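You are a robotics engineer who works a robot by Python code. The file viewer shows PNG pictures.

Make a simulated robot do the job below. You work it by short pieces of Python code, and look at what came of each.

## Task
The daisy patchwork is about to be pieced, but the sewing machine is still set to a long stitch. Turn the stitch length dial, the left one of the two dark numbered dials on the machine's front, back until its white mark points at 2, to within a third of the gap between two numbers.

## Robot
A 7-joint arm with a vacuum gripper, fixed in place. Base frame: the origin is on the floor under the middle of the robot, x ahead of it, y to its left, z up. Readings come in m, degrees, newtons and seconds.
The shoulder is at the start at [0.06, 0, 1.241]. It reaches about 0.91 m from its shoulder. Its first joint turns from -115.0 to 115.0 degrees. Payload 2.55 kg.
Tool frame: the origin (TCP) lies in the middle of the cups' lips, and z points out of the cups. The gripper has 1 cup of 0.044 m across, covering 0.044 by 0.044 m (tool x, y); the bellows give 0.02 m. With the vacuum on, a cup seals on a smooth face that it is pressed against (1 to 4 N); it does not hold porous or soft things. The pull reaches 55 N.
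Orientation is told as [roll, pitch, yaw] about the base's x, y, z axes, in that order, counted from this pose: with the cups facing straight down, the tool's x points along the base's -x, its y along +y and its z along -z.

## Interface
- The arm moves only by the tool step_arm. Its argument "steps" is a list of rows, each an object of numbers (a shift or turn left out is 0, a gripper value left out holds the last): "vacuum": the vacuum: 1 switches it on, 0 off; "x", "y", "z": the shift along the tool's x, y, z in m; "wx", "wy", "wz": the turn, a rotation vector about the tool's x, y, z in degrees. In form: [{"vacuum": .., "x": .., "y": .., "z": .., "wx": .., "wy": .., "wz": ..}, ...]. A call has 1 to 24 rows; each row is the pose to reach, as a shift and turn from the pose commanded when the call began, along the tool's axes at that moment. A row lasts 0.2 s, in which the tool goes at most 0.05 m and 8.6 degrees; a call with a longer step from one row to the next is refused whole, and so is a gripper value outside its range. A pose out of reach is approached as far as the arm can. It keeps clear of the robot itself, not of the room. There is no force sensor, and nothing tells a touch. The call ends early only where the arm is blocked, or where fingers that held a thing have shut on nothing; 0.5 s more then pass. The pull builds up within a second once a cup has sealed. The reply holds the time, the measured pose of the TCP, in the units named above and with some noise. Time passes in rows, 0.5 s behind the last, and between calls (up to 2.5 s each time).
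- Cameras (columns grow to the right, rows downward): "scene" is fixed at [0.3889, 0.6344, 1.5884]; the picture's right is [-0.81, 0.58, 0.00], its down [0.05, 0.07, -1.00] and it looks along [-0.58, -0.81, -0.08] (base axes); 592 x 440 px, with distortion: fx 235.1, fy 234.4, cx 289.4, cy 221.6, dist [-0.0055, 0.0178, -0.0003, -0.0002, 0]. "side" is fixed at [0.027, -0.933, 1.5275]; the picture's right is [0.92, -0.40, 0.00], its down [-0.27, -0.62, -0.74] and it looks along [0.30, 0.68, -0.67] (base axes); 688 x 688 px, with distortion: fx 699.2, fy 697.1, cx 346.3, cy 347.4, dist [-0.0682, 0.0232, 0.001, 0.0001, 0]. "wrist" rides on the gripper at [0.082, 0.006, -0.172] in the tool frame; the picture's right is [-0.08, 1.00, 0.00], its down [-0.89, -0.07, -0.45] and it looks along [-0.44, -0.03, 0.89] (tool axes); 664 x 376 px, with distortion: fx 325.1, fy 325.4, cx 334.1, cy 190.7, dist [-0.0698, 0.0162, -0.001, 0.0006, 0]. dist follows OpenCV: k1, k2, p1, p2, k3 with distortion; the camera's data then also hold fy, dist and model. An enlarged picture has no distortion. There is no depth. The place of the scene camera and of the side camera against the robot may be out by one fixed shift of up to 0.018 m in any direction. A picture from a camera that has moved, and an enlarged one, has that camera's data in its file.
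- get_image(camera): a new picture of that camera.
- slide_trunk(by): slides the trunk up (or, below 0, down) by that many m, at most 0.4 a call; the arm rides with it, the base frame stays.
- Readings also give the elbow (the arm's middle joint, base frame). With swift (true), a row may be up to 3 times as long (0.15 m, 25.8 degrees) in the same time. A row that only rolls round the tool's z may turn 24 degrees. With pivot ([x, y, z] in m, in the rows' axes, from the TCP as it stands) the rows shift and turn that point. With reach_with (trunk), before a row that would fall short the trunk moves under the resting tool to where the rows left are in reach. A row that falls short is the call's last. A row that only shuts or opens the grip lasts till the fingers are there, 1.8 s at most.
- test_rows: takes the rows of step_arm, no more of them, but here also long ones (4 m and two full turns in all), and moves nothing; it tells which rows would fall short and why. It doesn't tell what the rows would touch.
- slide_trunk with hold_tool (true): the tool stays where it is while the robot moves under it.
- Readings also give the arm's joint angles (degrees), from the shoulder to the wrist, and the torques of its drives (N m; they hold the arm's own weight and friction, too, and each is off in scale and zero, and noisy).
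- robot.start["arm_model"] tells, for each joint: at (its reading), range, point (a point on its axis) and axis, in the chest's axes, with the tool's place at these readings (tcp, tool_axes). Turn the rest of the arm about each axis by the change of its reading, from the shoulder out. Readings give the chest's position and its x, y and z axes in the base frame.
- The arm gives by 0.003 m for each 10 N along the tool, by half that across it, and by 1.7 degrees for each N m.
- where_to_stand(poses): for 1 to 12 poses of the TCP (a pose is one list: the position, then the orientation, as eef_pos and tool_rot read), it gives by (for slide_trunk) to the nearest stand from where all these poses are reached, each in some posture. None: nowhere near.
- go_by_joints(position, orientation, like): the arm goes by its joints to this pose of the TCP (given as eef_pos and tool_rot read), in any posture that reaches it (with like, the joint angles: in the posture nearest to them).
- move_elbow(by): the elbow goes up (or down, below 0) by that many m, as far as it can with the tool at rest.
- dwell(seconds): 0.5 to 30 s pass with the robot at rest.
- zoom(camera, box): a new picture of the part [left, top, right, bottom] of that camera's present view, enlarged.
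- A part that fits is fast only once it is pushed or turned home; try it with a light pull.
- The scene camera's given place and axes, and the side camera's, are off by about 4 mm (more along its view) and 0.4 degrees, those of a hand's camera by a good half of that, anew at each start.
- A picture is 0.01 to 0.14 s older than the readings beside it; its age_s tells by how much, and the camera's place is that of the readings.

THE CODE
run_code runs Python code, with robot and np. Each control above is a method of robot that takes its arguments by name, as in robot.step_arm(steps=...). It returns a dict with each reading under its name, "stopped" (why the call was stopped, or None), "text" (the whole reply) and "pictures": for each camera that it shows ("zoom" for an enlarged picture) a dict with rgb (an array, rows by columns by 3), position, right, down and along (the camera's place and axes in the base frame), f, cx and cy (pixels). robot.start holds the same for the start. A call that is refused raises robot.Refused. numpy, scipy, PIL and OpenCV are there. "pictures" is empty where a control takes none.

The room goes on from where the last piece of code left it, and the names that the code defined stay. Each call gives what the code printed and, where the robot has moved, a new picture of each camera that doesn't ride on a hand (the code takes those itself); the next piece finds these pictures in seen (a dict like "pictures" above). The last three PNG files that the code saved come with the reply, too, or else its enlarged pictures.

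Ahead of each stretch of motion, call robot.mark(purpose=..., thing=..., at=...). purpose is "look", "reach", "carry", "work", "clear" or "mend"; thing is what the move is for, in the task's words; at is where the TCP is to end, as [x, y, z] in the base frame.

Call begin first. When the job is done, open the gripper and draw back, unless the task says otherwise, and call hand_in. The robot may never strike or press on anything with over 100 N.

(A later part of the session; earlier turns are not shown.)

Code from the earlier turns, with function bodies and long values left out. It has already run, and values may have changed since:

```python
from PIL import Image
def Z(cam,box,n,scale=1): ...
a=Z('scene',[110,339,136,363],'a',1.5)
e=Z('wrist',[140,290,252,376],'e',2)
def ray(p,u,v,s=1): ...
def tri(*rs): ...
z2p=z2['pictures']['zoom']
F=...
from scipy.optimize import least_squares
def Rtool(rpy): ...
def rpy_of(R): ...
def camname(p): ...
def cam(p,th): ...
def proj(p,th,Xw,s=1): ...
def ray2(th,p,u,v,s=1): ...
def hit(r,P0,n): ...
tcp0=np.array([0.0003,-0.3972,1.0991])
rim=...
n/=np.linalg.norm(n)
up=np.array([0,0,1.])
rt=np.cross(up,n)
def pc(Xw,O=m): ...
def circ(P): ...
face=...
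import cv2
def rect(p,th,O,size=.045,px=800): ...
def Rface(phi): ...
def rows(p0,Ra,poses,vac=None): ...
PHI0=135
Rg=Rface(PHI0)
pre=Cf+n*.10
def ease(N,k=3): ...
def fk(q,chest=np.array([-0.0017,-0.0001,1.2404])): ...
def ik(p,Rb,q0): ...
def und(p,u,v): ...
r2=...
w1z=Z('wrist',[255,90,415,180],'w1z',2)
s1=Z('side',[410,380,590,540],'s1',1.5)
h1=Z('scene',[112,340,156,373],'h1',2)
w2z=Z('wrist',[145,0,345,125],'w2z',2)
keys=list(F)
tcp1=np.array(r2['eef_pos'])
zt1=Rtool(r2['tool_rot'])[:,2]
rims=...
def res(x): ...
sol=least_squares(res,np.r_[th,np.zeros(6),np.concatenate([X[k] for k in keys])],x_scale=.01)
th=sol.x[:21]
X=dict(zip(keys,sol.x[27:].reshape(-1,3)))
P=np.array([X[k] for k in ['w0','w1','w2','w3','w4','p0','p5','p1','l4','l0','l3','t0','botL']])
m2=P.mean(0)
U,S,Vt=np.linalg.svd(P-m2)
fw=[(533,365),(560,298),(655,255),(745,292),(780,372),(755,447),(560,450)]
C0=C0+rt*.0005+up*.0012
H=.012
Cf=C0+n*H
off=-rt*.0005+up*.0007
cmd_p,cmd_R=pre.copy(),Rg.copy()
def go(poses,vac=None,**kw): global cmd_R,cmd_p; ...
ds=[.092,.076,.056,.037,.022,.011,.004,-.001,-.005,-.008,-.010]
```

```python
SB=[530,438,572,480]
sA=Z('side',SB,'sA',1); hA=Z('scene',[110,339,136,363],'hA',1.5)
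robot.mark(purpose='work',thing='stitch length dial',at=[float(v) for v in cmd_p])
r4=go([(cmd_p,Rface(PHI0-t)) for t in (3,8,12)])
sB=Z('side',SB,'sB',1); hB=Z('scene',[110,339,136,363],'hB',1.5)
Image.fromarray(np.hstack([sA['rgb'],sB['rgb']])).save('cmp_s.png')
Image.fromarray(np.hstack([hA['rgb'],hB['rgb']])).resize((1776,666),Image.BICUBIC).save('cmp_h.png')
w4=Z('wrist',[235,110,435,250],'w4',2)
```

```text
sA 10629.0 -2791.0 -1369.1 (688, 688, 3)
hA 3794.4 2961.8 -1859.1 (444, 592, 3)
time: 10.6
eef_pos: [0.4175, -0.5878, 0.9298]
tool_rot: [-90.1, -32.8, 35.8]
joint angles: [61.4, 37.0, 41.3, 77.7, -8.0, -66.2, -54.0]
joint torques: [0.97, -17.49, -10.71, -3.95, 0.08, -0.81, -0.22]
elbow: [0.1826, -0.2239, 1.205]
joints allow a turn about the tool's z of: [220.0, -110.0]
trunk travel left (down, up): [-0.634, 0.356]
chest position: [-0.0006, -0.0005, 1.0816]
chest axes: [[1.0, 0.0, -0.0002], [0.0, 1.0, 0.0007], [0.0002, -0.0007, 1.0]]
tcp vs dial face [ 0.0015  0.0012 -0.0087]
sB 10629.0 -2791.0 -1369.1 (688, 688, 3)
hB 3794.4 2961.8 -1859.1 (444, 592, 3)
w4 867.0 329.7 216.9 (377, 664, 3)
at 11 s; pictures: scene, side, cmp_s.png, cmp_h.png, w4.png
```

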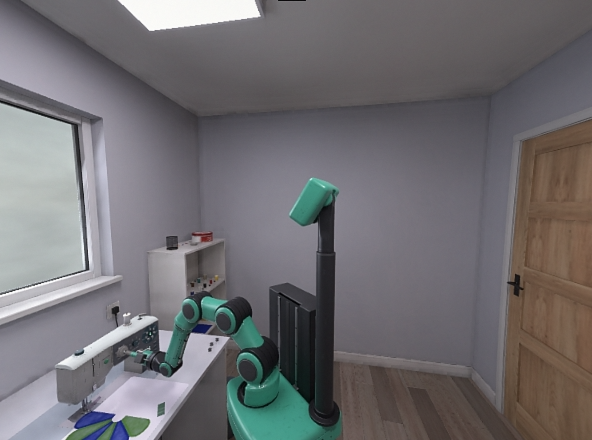

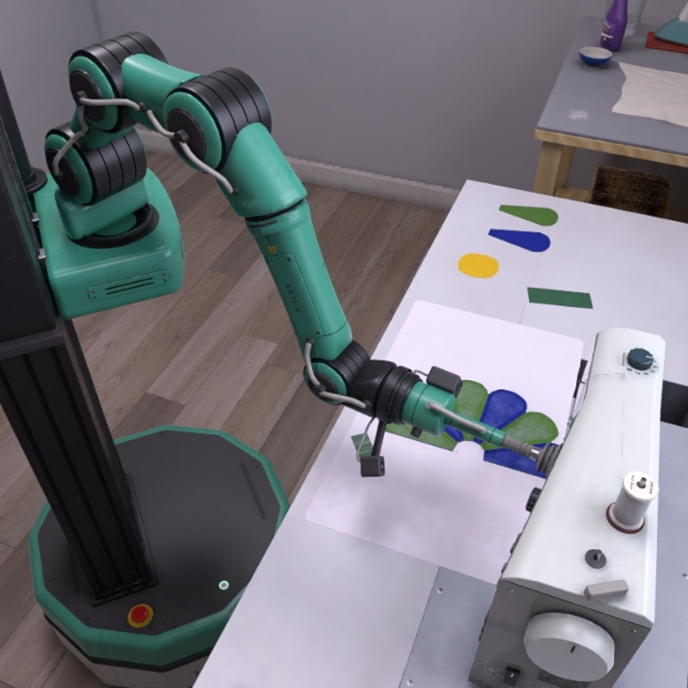

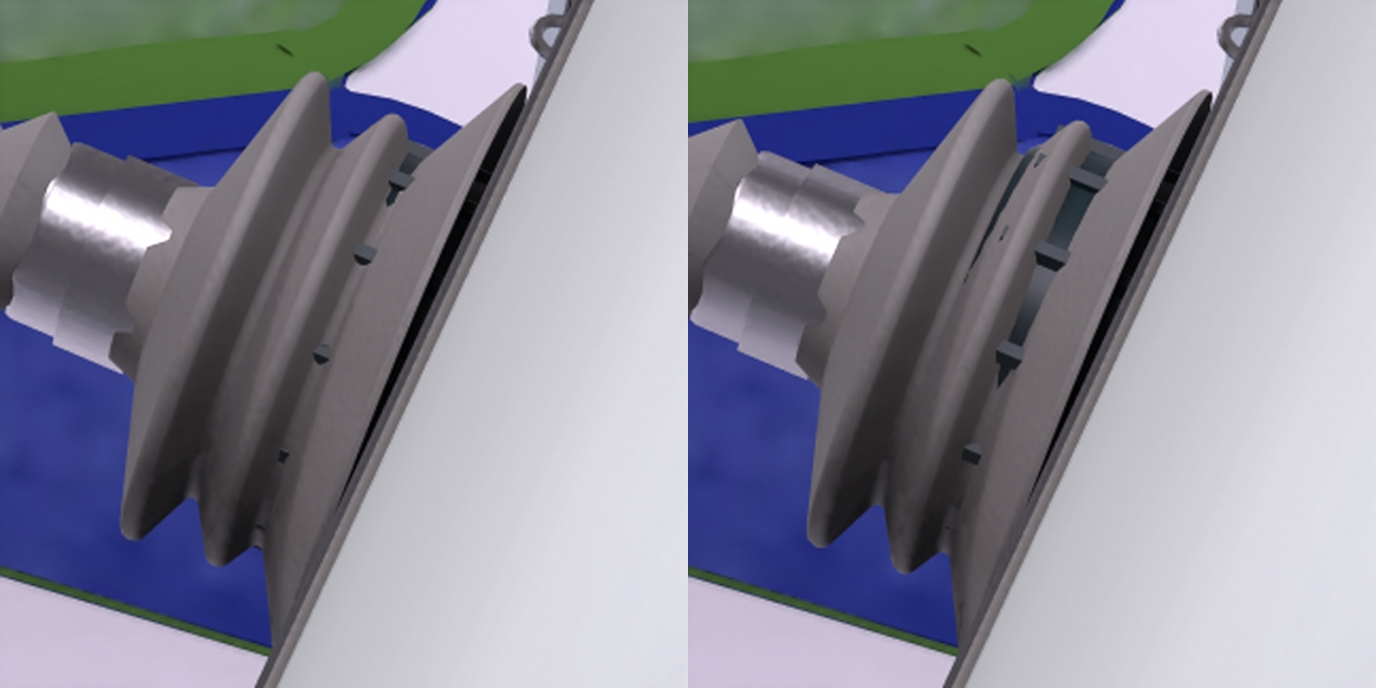

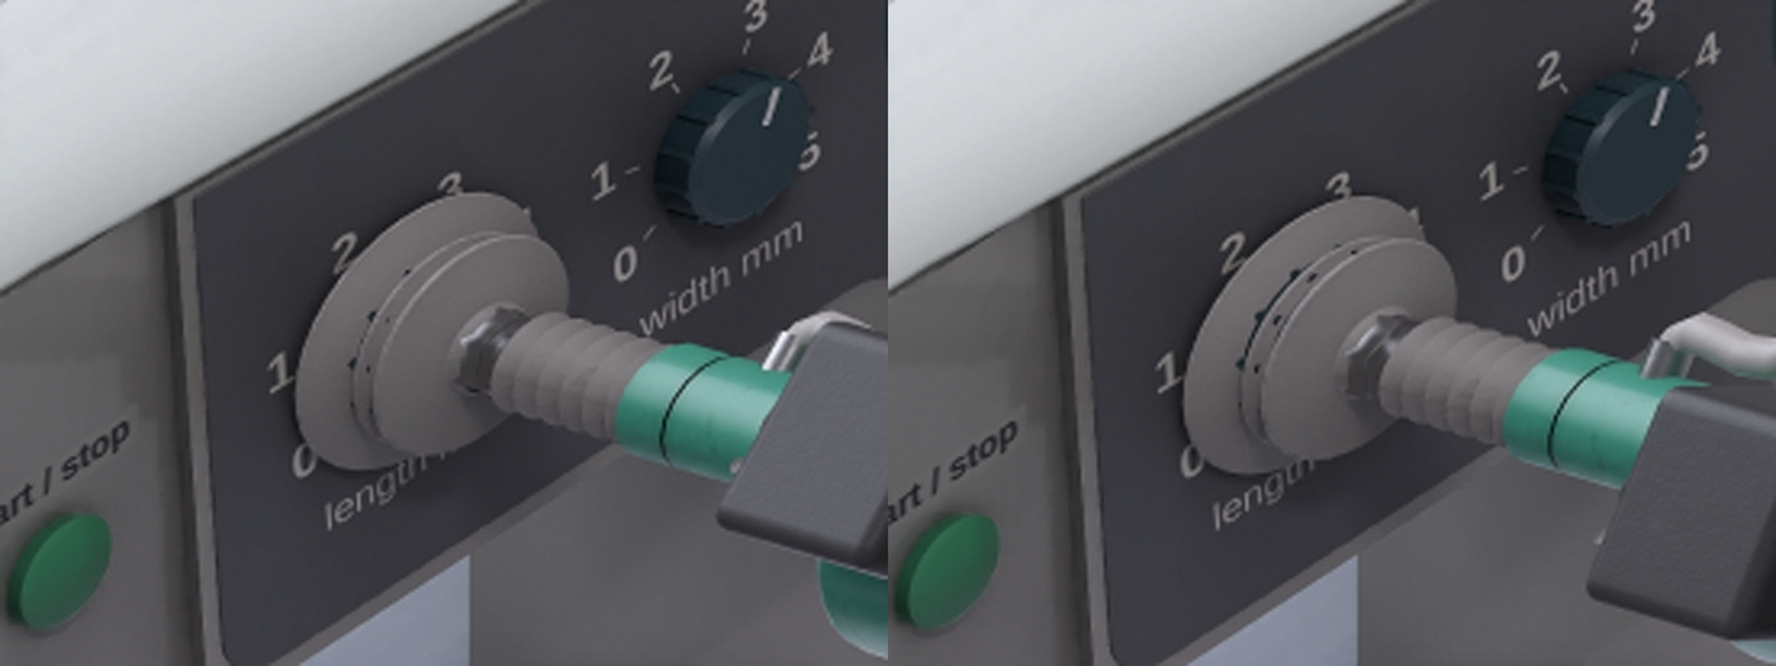

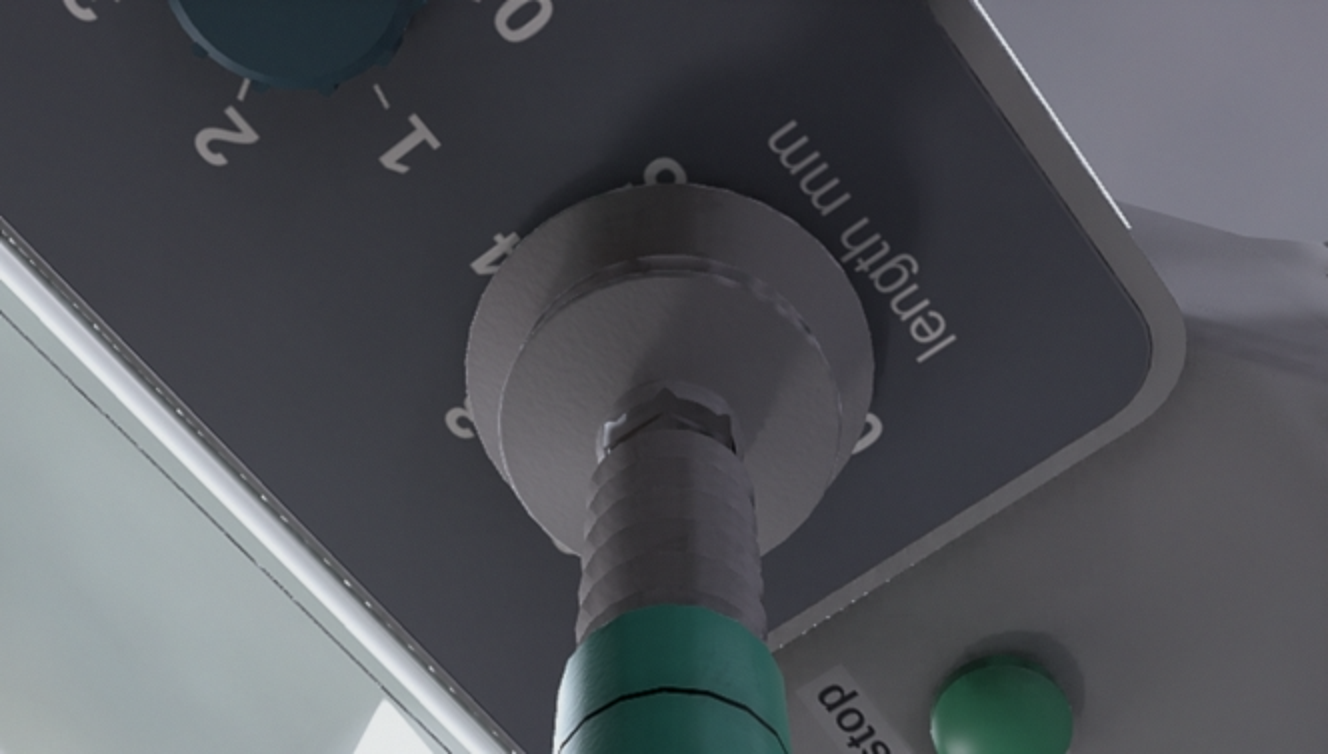

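```python
def dirc(phi): return np.cos(np.radians(phi))*up+np.sin(np.radians(phi))*rt
DEP=-.008; B0=230; PH=PHI0-12
off=-rt*.0008+up*.0004
def P_(ecc,beta,dep=DEP): return Cf+off+n*dep+dirc(beta)*ecc
def force(r,ref):
    q=np.array(r['joint angles']);p,RR,_=fk(q);J=np.zeros((3,7))
    for j in range(7):
        dq=np.zeros(7);dq[j]=.01;J[:,j]=(fk(q+dq)[0]-p)/np.radians(.01)
    dt=np.array(r['joint torques'])-np.array(ref['joint torques']);Wt=1/np.array([1,1,.8,.6,.15,.15,.1])
    Fw=np.linalg.lstsq(J.T*Wt[:,None],dt*Wt,rcond=None)[0]
    print('dtorque',dt.round(2),'force by tool (right, up, out)',np.array([Fw@rt,Fw@up,Fw@n]).round(1))
def look(tag):
    s=robot.zoom(camera='side',box=SB)['pictures']['zoom'];hh=robot.zoom(camera='scene',box=[110,339,136,363])['pictures']['zoom']
    ww=robot.zoom(camera='wrist',box=[235,110,435,250])['pictures']['zoom']
    Image.fromarray(np.hstack([s['rgb'],cv2.resize(hh['rgb'],(917,688),interpolation=cv2.INTER_CUBIC)])).save(tag+'_fix.png')
    Image.fromarray(ww['rgb']).resize((1328,754),Image.BICUBIC).save(tag+'_w.png');return s,hh,ww
robot.mark(purpose='reach',thing='stitch length dial',at=[float(v) for v in P_(.004,B0)])
r5=go([(P_(ec,B0),Rface(PH)) for ec in (.0015,.003,.004)],vac=[0,0,0]);force(r5,r4)
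L5=look('l5')
```

```text
time: 11.5
eef_pos: [0.4212, -0.5848, 0.9257]
tool_rot: [-90.1, -32.8, 35.8]
joint angles: [60.9, 37.2, 41.5, 77.7, -7.4, -66.7, -54.2]
joint torques: [0.66, -16.24, -9.99, -4.16, 0.02, -0.76, -0.24]
elbow: [0.1834, -0.2242, 1.2019]
joints allow a turn about the tool's z of: [220.0, -110.0]
trunk travel left (down, up): [-0.634, 0.356]
chest position: [-0.0005, -0.0005, 1.0816]
chest axes: [[1.0, 0.0, -0.0002], [0.0, 1.0, 0.0007], [0.0002, -0.0007, 1.0]]
tcp vs dial face [-0.0032 -0.0029 -0.0085]
dtorque [-0.31  1.25  0.72 -0.21 -0.06  0.05 -0.02] force by tool (right, up, out) [-0.3 -0.4  0.2]
at 11 s; pictures: scene, side, l5_fix.png, l5_w.png
```

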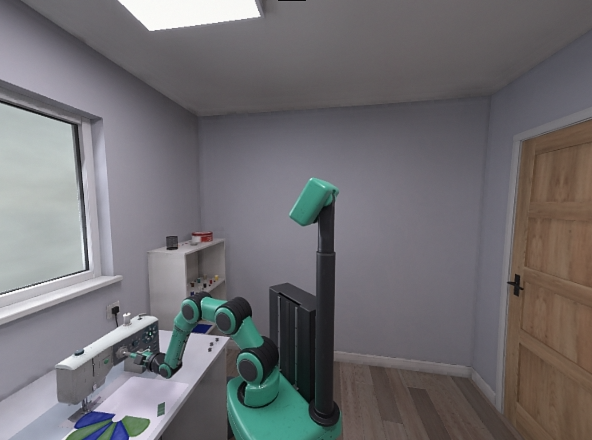

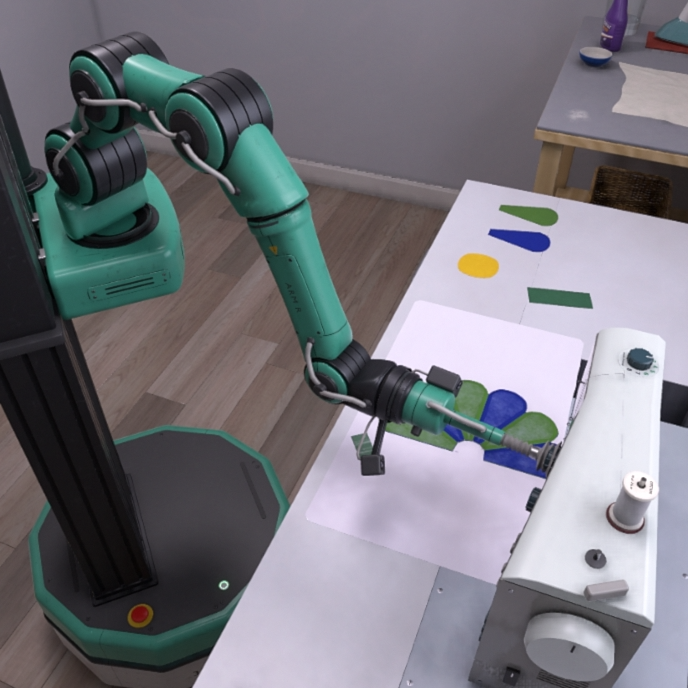

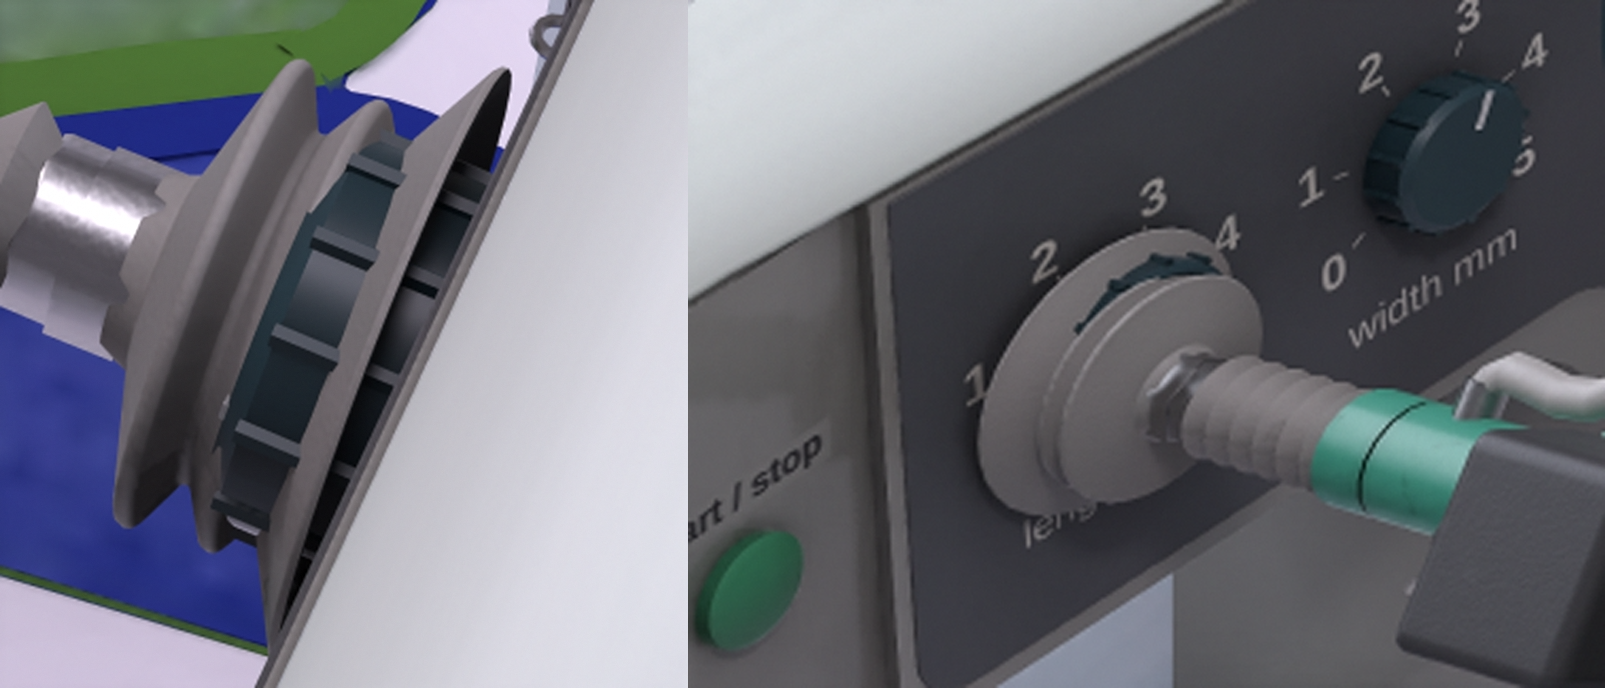

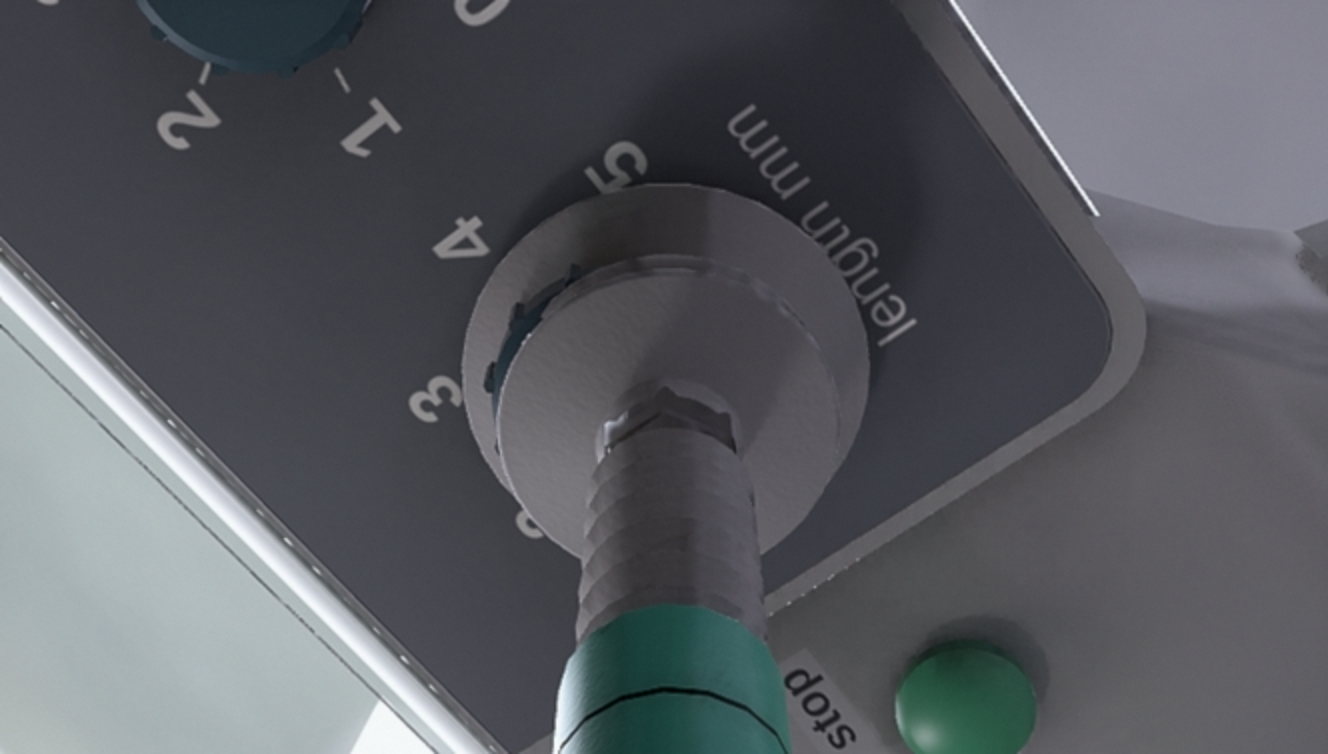

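```python
EC=.0062
robot.mark(purpose='work',thing='stitch length dial',at=[float(v) for v in P_(EC,B0-15)])
r6=go([(P_(ec,B0-t),Rface(PH-t)) for ec,t in ((.0052,0),(EC,1),(EC,5),(EC,11),(EC,15))]);force(r6,r4)
L6=look('l6')
```

```text
time: 12.9
eef_pos: [0.4214, -0.5844, 0.9241]
tool_rot: [-90.1, -18.0, 36.1]
joint angles: [60.9, 37.4, 41.9, 77.2, -7.5, -66.9, -69.0]
joint torques: [0.16, -15.01, -9.39, -2.8, -0.49, -0.34, -0.23]
elbow: [0.1854, -0.2259, 1.203]
joints allow a turn about the tool's z of: [240.0, -100.0]
trunk travel left (down, up): [-0.634, 0.356]
chest position: [-0.0009, -0.0005, 1.0816]
chest axes: [[1.0, 0.0, 0.0001], [0.0, 1.0, 0.0006], [-0.0001, -0.0006, 1.0]]
tcp vs dial face [-0.0036 -0.0045 -0.0083]
dtorque [-0.81  2.48  1.32  1.15 -0.57  0.47 -0.01] force by tool (right, up, out) [-2.  -1.9  1.2]
at 13 s; pictures: scene, side, l6_fix.png, l6_w.png
```

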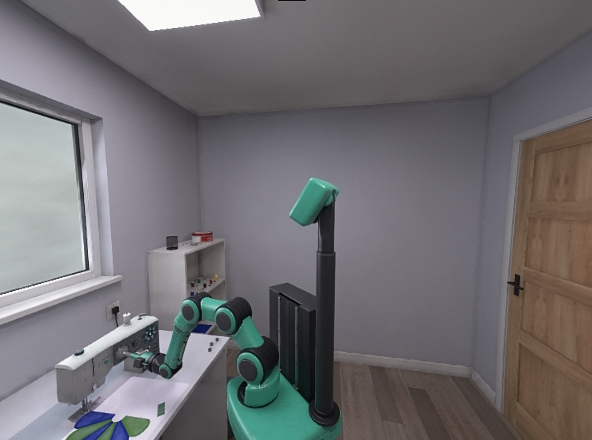

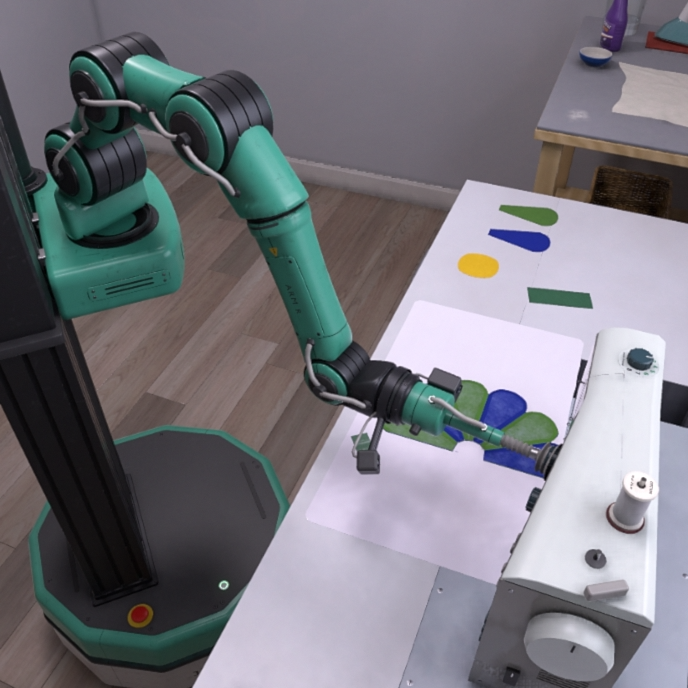

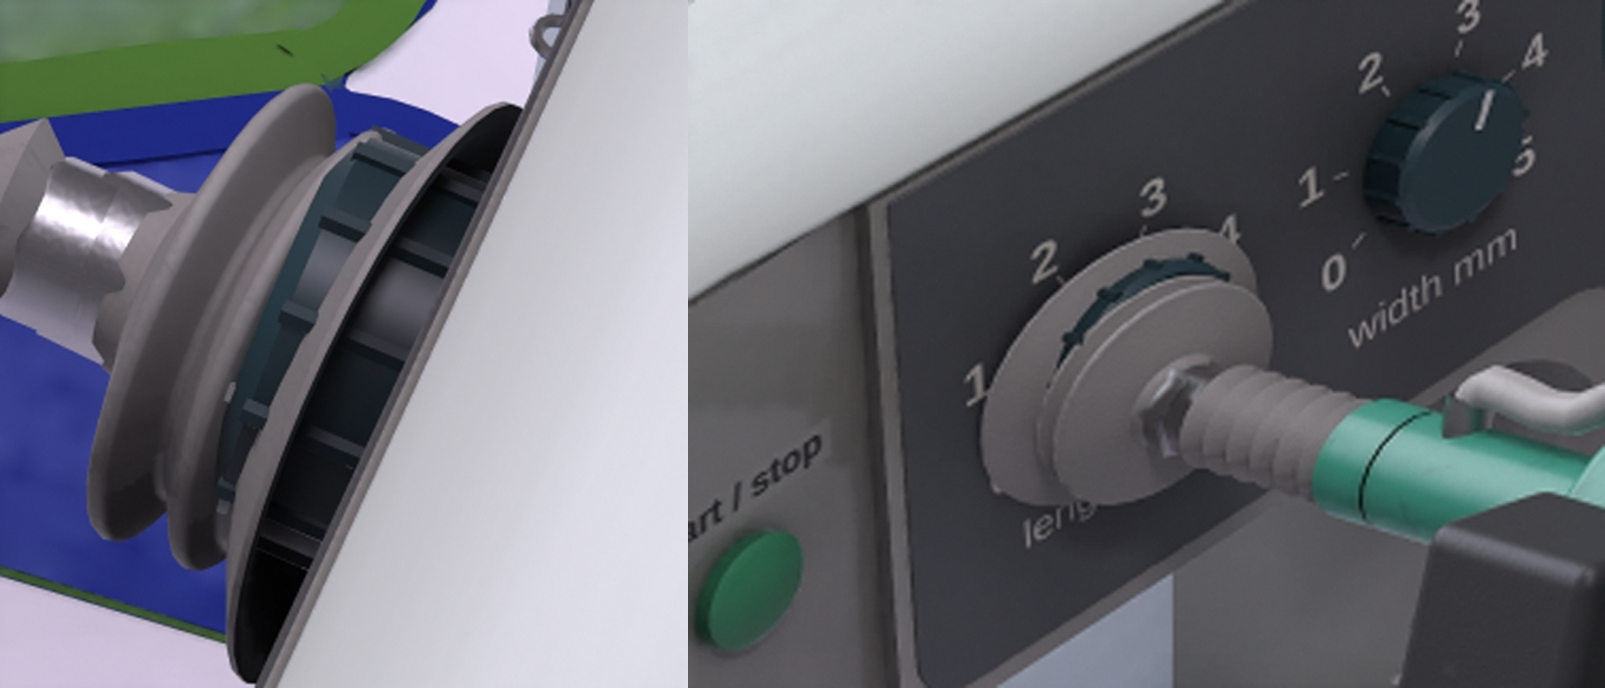

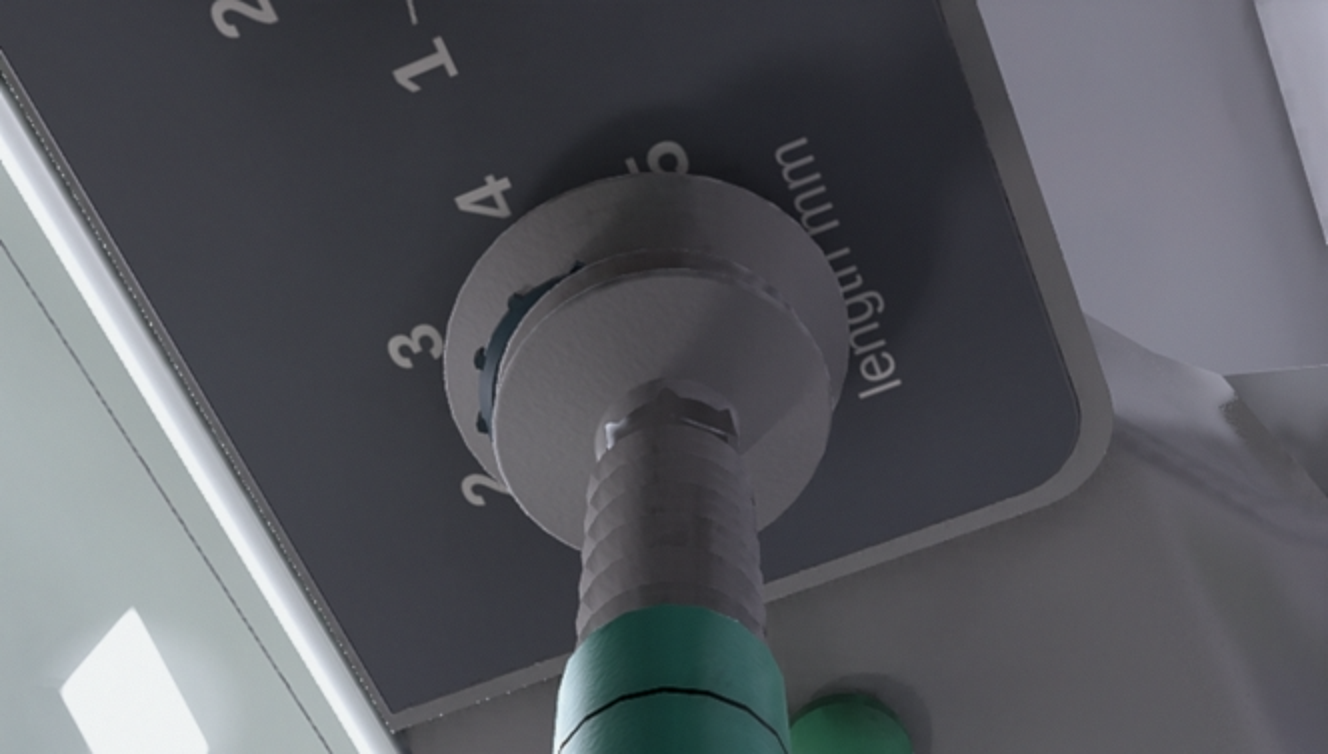

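```python
robot.mark(purpose='work',thing='stitch length dial',at=[float(v) for v in P_(EC,B0-55)])
r7=go([(P_(EC,B0-t),Rface(PH-t)) for t in (18,23,29,35,41,47,52,55)]);force(r7,r4)
L7=look('l7')
def unroll(p,rad=.0146):
    A,Hh=np.meshgrid(np.radians(np.arange(-50,130,.125)),np.linspace(.015,0.001,130))
    W=C0+Hh[...,None]*n+rad*(np.cos(A)[...,None]*up+np.sin(A)[...,None]*rt)
    uv=proj(p,th,W).astype(np.float32);im=cv2.remap(p['rgb'],uv[...,0],uv[...,1],cv2.INTER_CUBIC)
    im=(255*(im/255.)**.65).astype(np.uint8)
    for t in range(-45,130,15):
        x=int((t+50)*8);cv2.line(im,(x,120),(x,130),(255,0,0),1);cv2.putText(im,str(t),(x+2,128),0,.4,(255,0,0))
    return im
Image.fromarray(np.vstack([unroll(p) for p in (z2p,L5[0],L6[0],L7[0])])).save('un.png')
```

```text
time: 14.8
eef_pos: [0.417, -0.5859, 0.9237]
tool_rot: [-90.2, 22.1, 36.2]
joint angles: [61.6, 37.2, 42.8, 76.4, -8.5, -66.8, -108.7]
joint torques: [1.12, -15.04, -8.84, -3.09, 0.16, -0.34, -0.19]
elbow: [0.1817, -0.2237, 1.1977]
joints allow a turn about the tool's z of: [280.0, -60.0]
trunk travel left (down, up): [-0.634, 0.356]
chest position: [-0.0007, -0.0004, 1.0816]
chest axes: [[1.0, 0.0001, -0.0001], [-0.0001, 1.0, 0.0005], [0.0001, -0.0005, 1.0]]
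tcp vs dial face [ 0.0008 -0.0049 -0.0069]
dtorque [0.15 2.45 1.87 0.86 0.08 0.47 0.03] force by tool (right, up, out) [ 0.4 -1.9  1.6]
at 15 s; pictures: scene, side, l7_fix.png, l7_w.png, un.png
```

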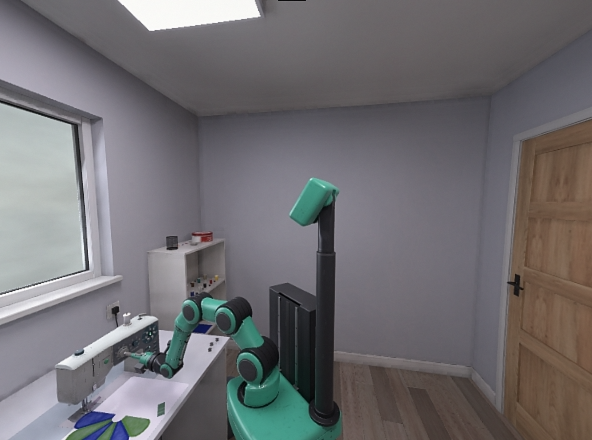

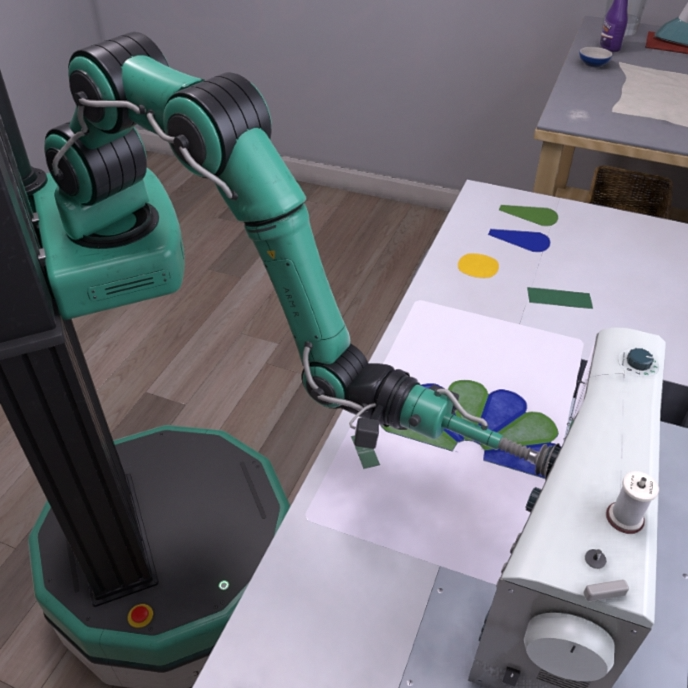

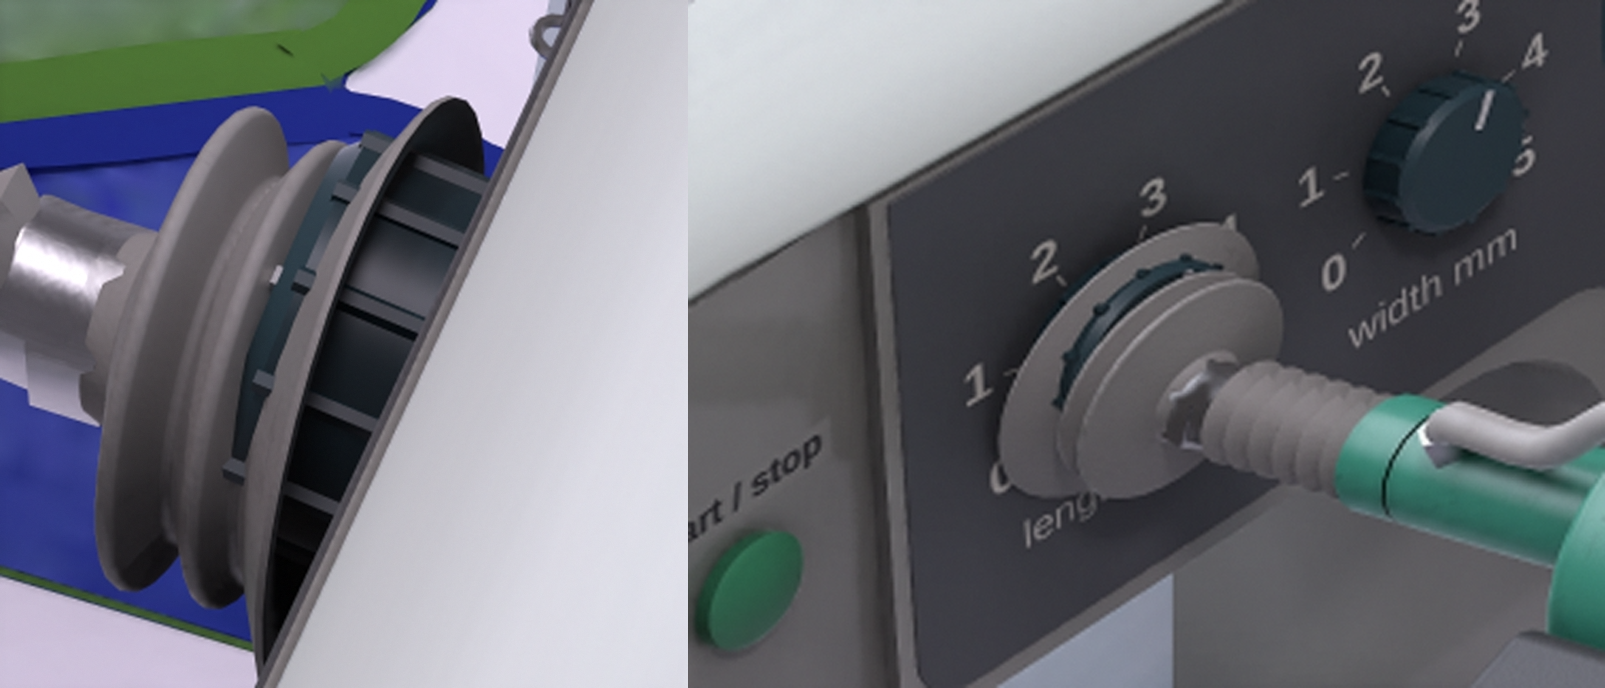

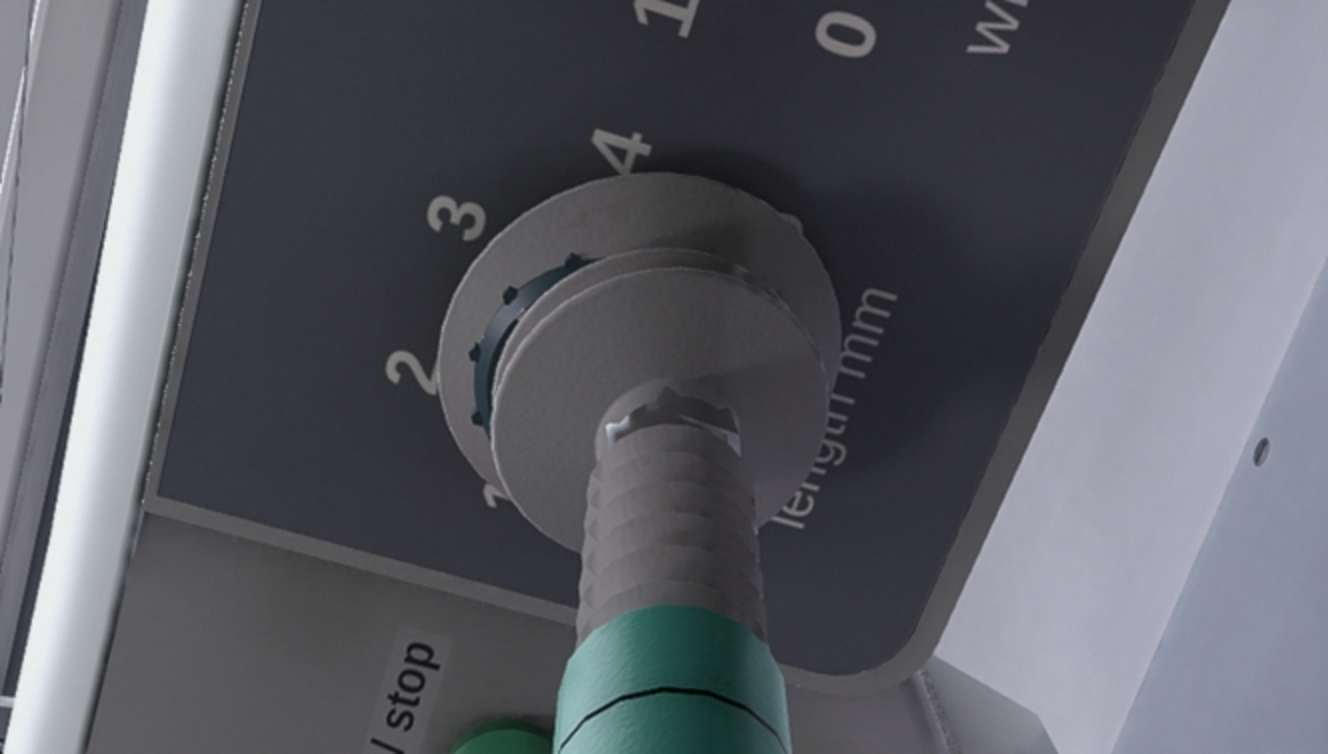

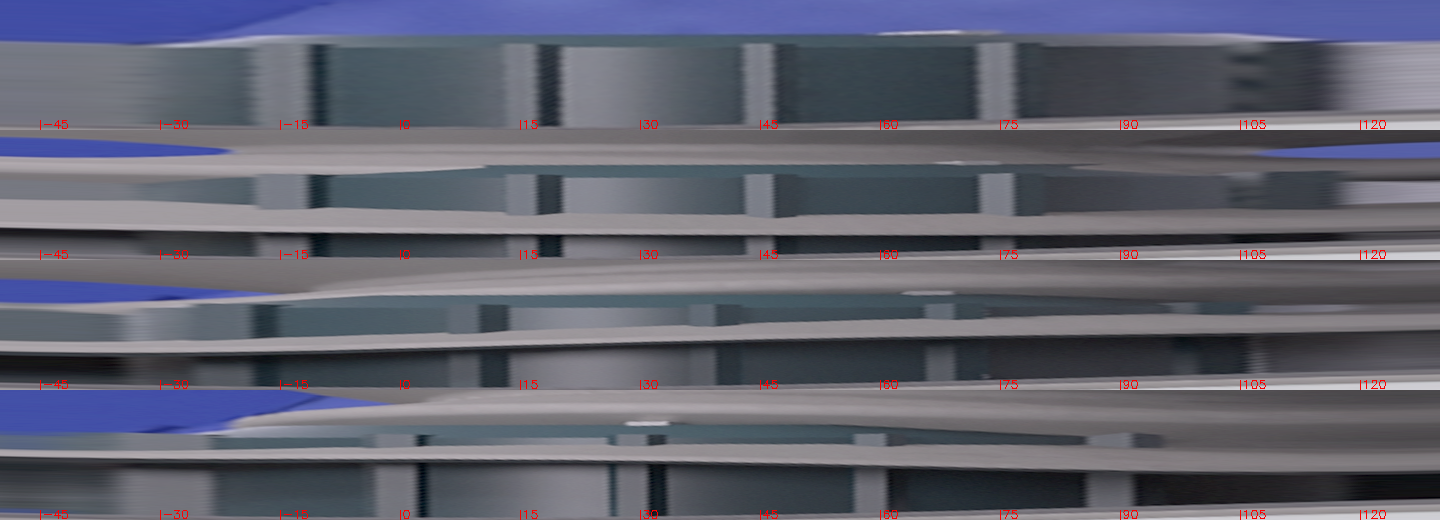

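```python
TT=110.5
poses=[(P_(EC,B0-t,-.0084),Rface(PH-t)) for t in (58,63,69,75,81,87,93,99,104,108,TT)]
tt=robot.test_rows(steps=rows(cmd_p,cmd_R,poses))['text'];print(tt)
if 'every row is in reach' in tt:
    robot.mark(purpose='work',thing='stitch length dial',at=[float(v) for v in poses[-1][0]])
    r8=go(poses);force(r8,r4)
    L8=look('l8')
    Image.fromarray(np.vstack([unroll(p) for p in (z2p,L6[0],L7[0],L8[0])])).save('un.png')
```

```text
every row is in reach
time: 17.2
eef_pos: [0.4167, -0.588, 0.9261]
tool_rot: [-89.7, 77.3, 36.4]
joint angles: [62.2, 36.1, 44.1, 75.6, -9.0, -65.9, -163.6]
joint torques: [1.96, -15.59, -9.78, -3.81, 0.24, -0.69, -0.22]
elbow: [0.1763, -0.2225, 1.1978]
joints allow a turn about the tool's z of: [330.0, 0.0]
trunk travel left (down, up): [-0.634, 0.356]
chest position: [-0.0005, -0.0003, 1.0816]
chest axes: [[1.0, 0.0001, -0.0003], [-0.0001, 1.0, 0.0005], [0.0003, -0.0005, 1.0]]
tcp vs dial face [ 0.0023 -0.0025 -0.0084]
dtorque [0.99 1.9  0.93 0.14 0.16 0.12 0.  ] force by tool (right, up, out) [ 0.8 -0.6  1.3]
at 17 s; pictures: scene, side, l8_fix.png, l8_w.png, un.png
```

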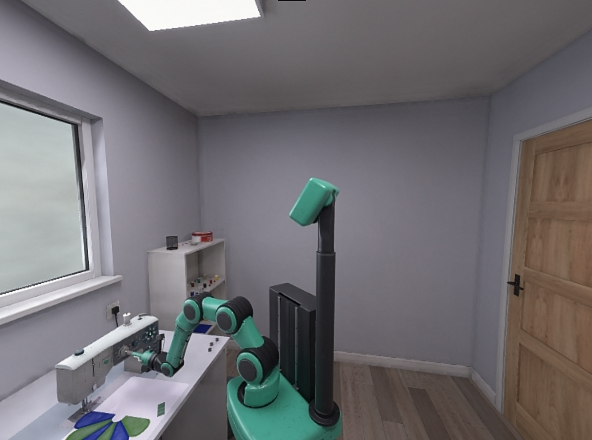

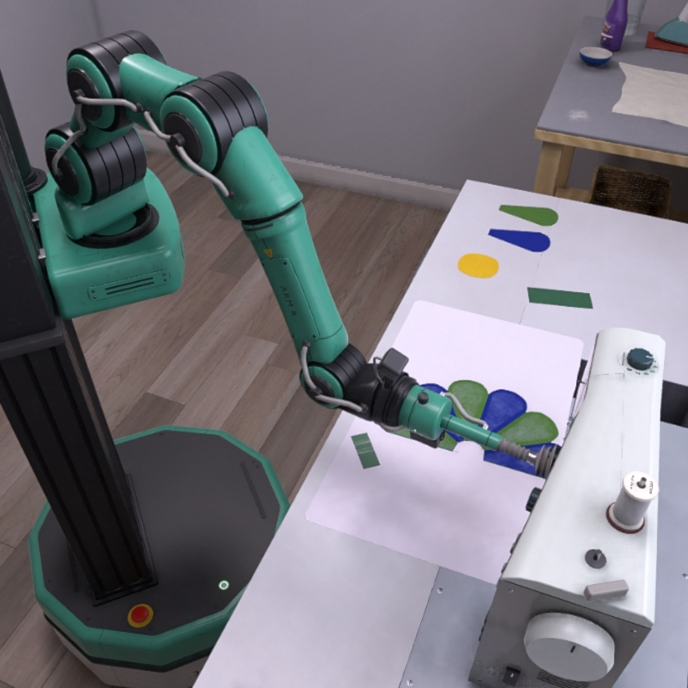

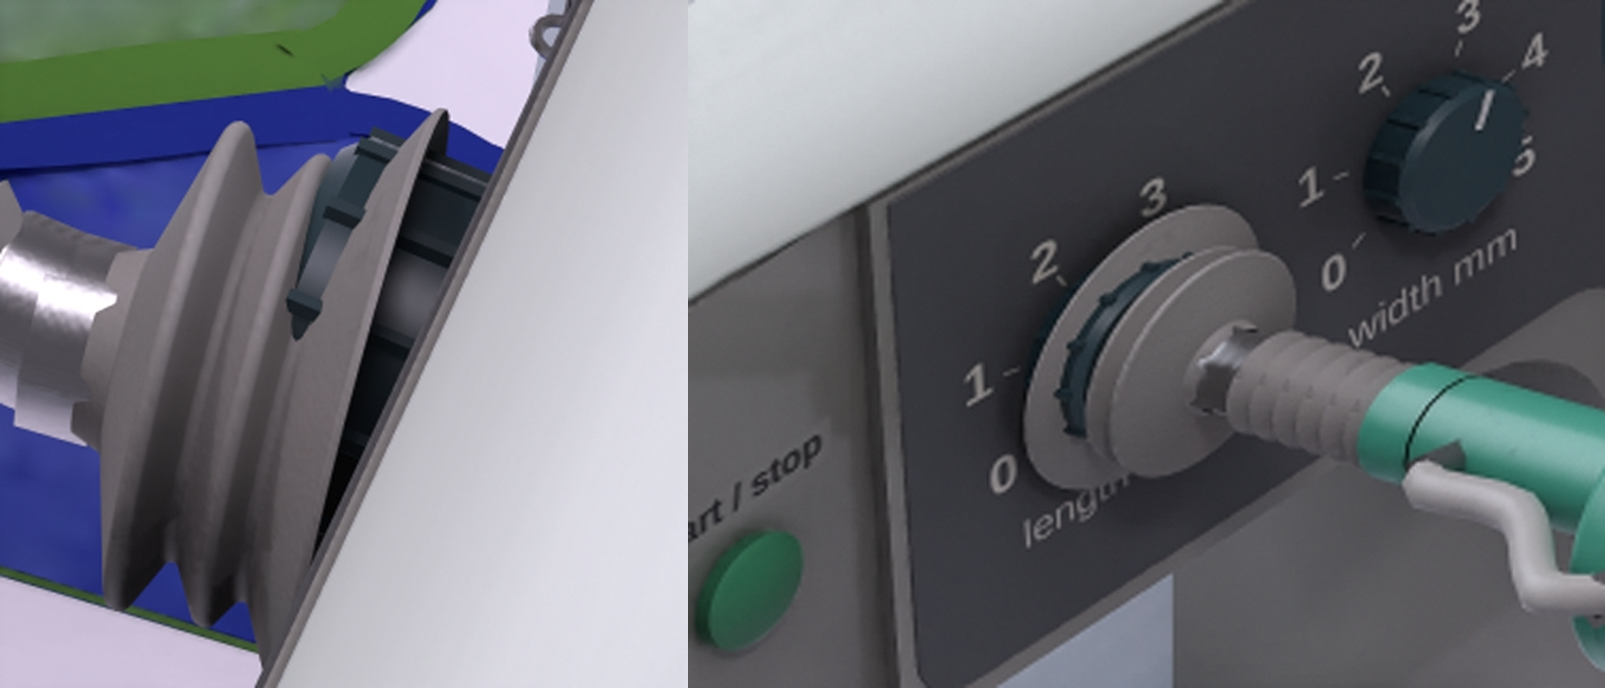

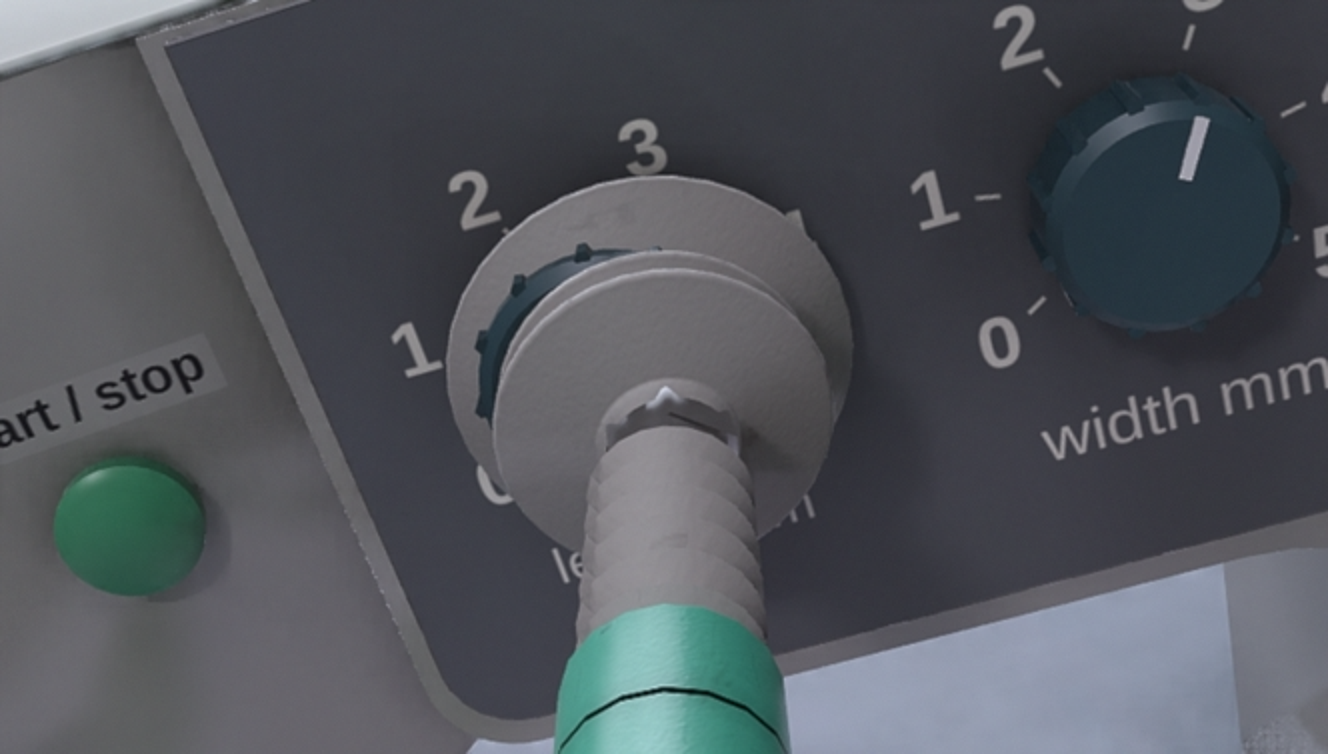

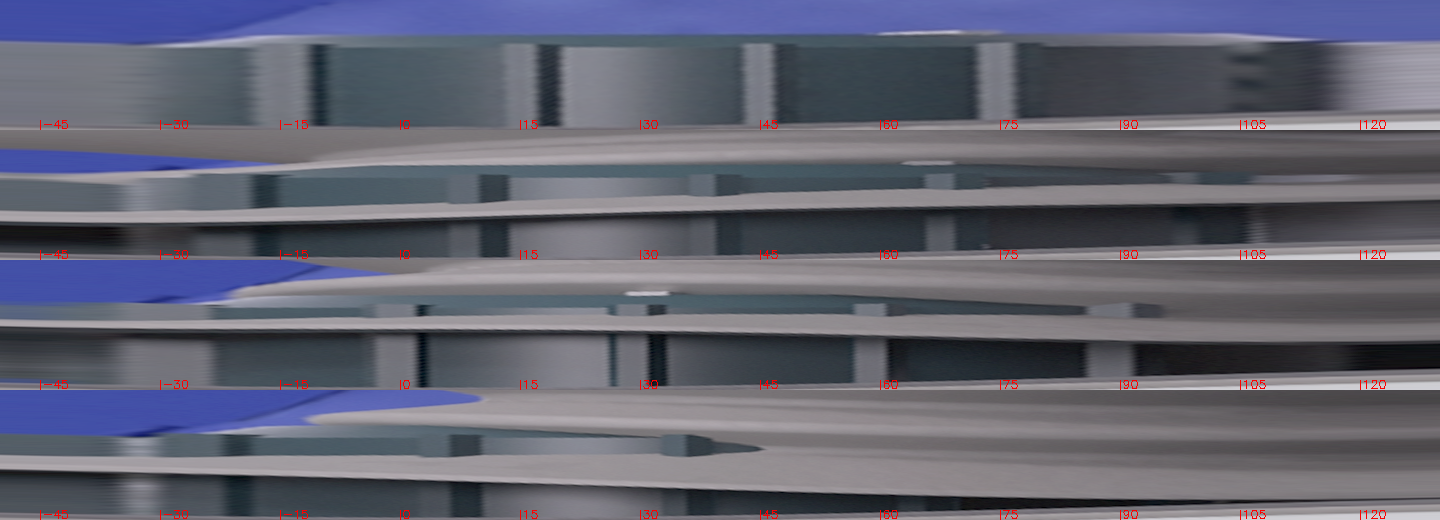

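```python
Rn=Rface(PH-TT);bb=B0-TT
seq=[(.004,-.0084),(.0018,-.008),(.0008,-.006),(.0008,-.001),(.0008,.008),(.0008,.024),(.0008,.048),(.0008,.076),(.0008,.102),(.0008,.120),(.0008,.130)]
poses=[(P_(ec,bb,dp),Rn) for ec,dp in seq]
print(robot.test_rows(steps=rows(cmd_p,cmd_R,poses))['text'])
robot.mark(purpose='clear',thing='stitch length dial',at=[float(v) for v in poses[-1][0]])
r9=go(poses)
wf=Z('wrist',[255,75,415,165],'wf',2)
hf=Z('scene',[106,322,166,372],'hf',2)
af=robot.zoom(camera='scene',box=[110,339,136,363])['pictures']['zoom']
ims=[rect(p,th,Cf+n*.0005,.035,700) for p in (wf,af)]
for im in ims:
    gr=im.astype(float).mean(2);yy,xx=np.mgrid[:700,:700];rr=np.hypot(xx-349.5,yy-349.5)
    mk=(rr<135)&(gr>.75*gr[rr<120].max());pts=np.c_[xx[mk]-349.5,349.5-yy[mk]];cm=pts.mean(0)
    v=np.linalg.svd(pts-cm,full_matrices=False)[2][0];v*=np.sign(v@cm)
    print('mark angle by place / by direction',np.degrees(np.arctan2(*cm)).round(1),np.degrees(np.arctan2(*v)).round(1))
Image.fromarray(np.hstack(ims)).save('r.png')
```

```text
every row is in reach
time: 20.6
eef_pos: [0.3381, -0.4762, 0.9275]
tool_rot: [-90.3, 77.7, 35.7]
joint angles: [65.2, 18.2, 56.3, 99.2, -11.2, -83.9, -166.5]
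joint torques: [1.75, -13.02, -8.57, -1.91, 0.01, -0.89, -0.14]
elbow: [0.1472, -0.1922, 1.2377]
joints allow a turn about the tool's z of: [340.0, 0.0]
trunk travel left (down, up): [-0.634, 0.356]
chest position: [-0.0008, -0.0001, 1.0816]
chest axes: [[1.0, 0.0, 0.0], [0.0, 1.0, 0.0003], [0.0, -0.0003, 1.0]]
tcp vs dial face [ 0.0004 -0.0011  0.1282]
wf 1332.8 328.5 480.7 (377, 664, 3)
hf 2081.2 1645.5 -886.0 (444, 592, 3)
mark angle by place / by direction 11.2 4.6
mark angle by place / by direction 4.6 4.3
at 21 s; pictures: scene, side, wf.png, hf.png, r.png
```

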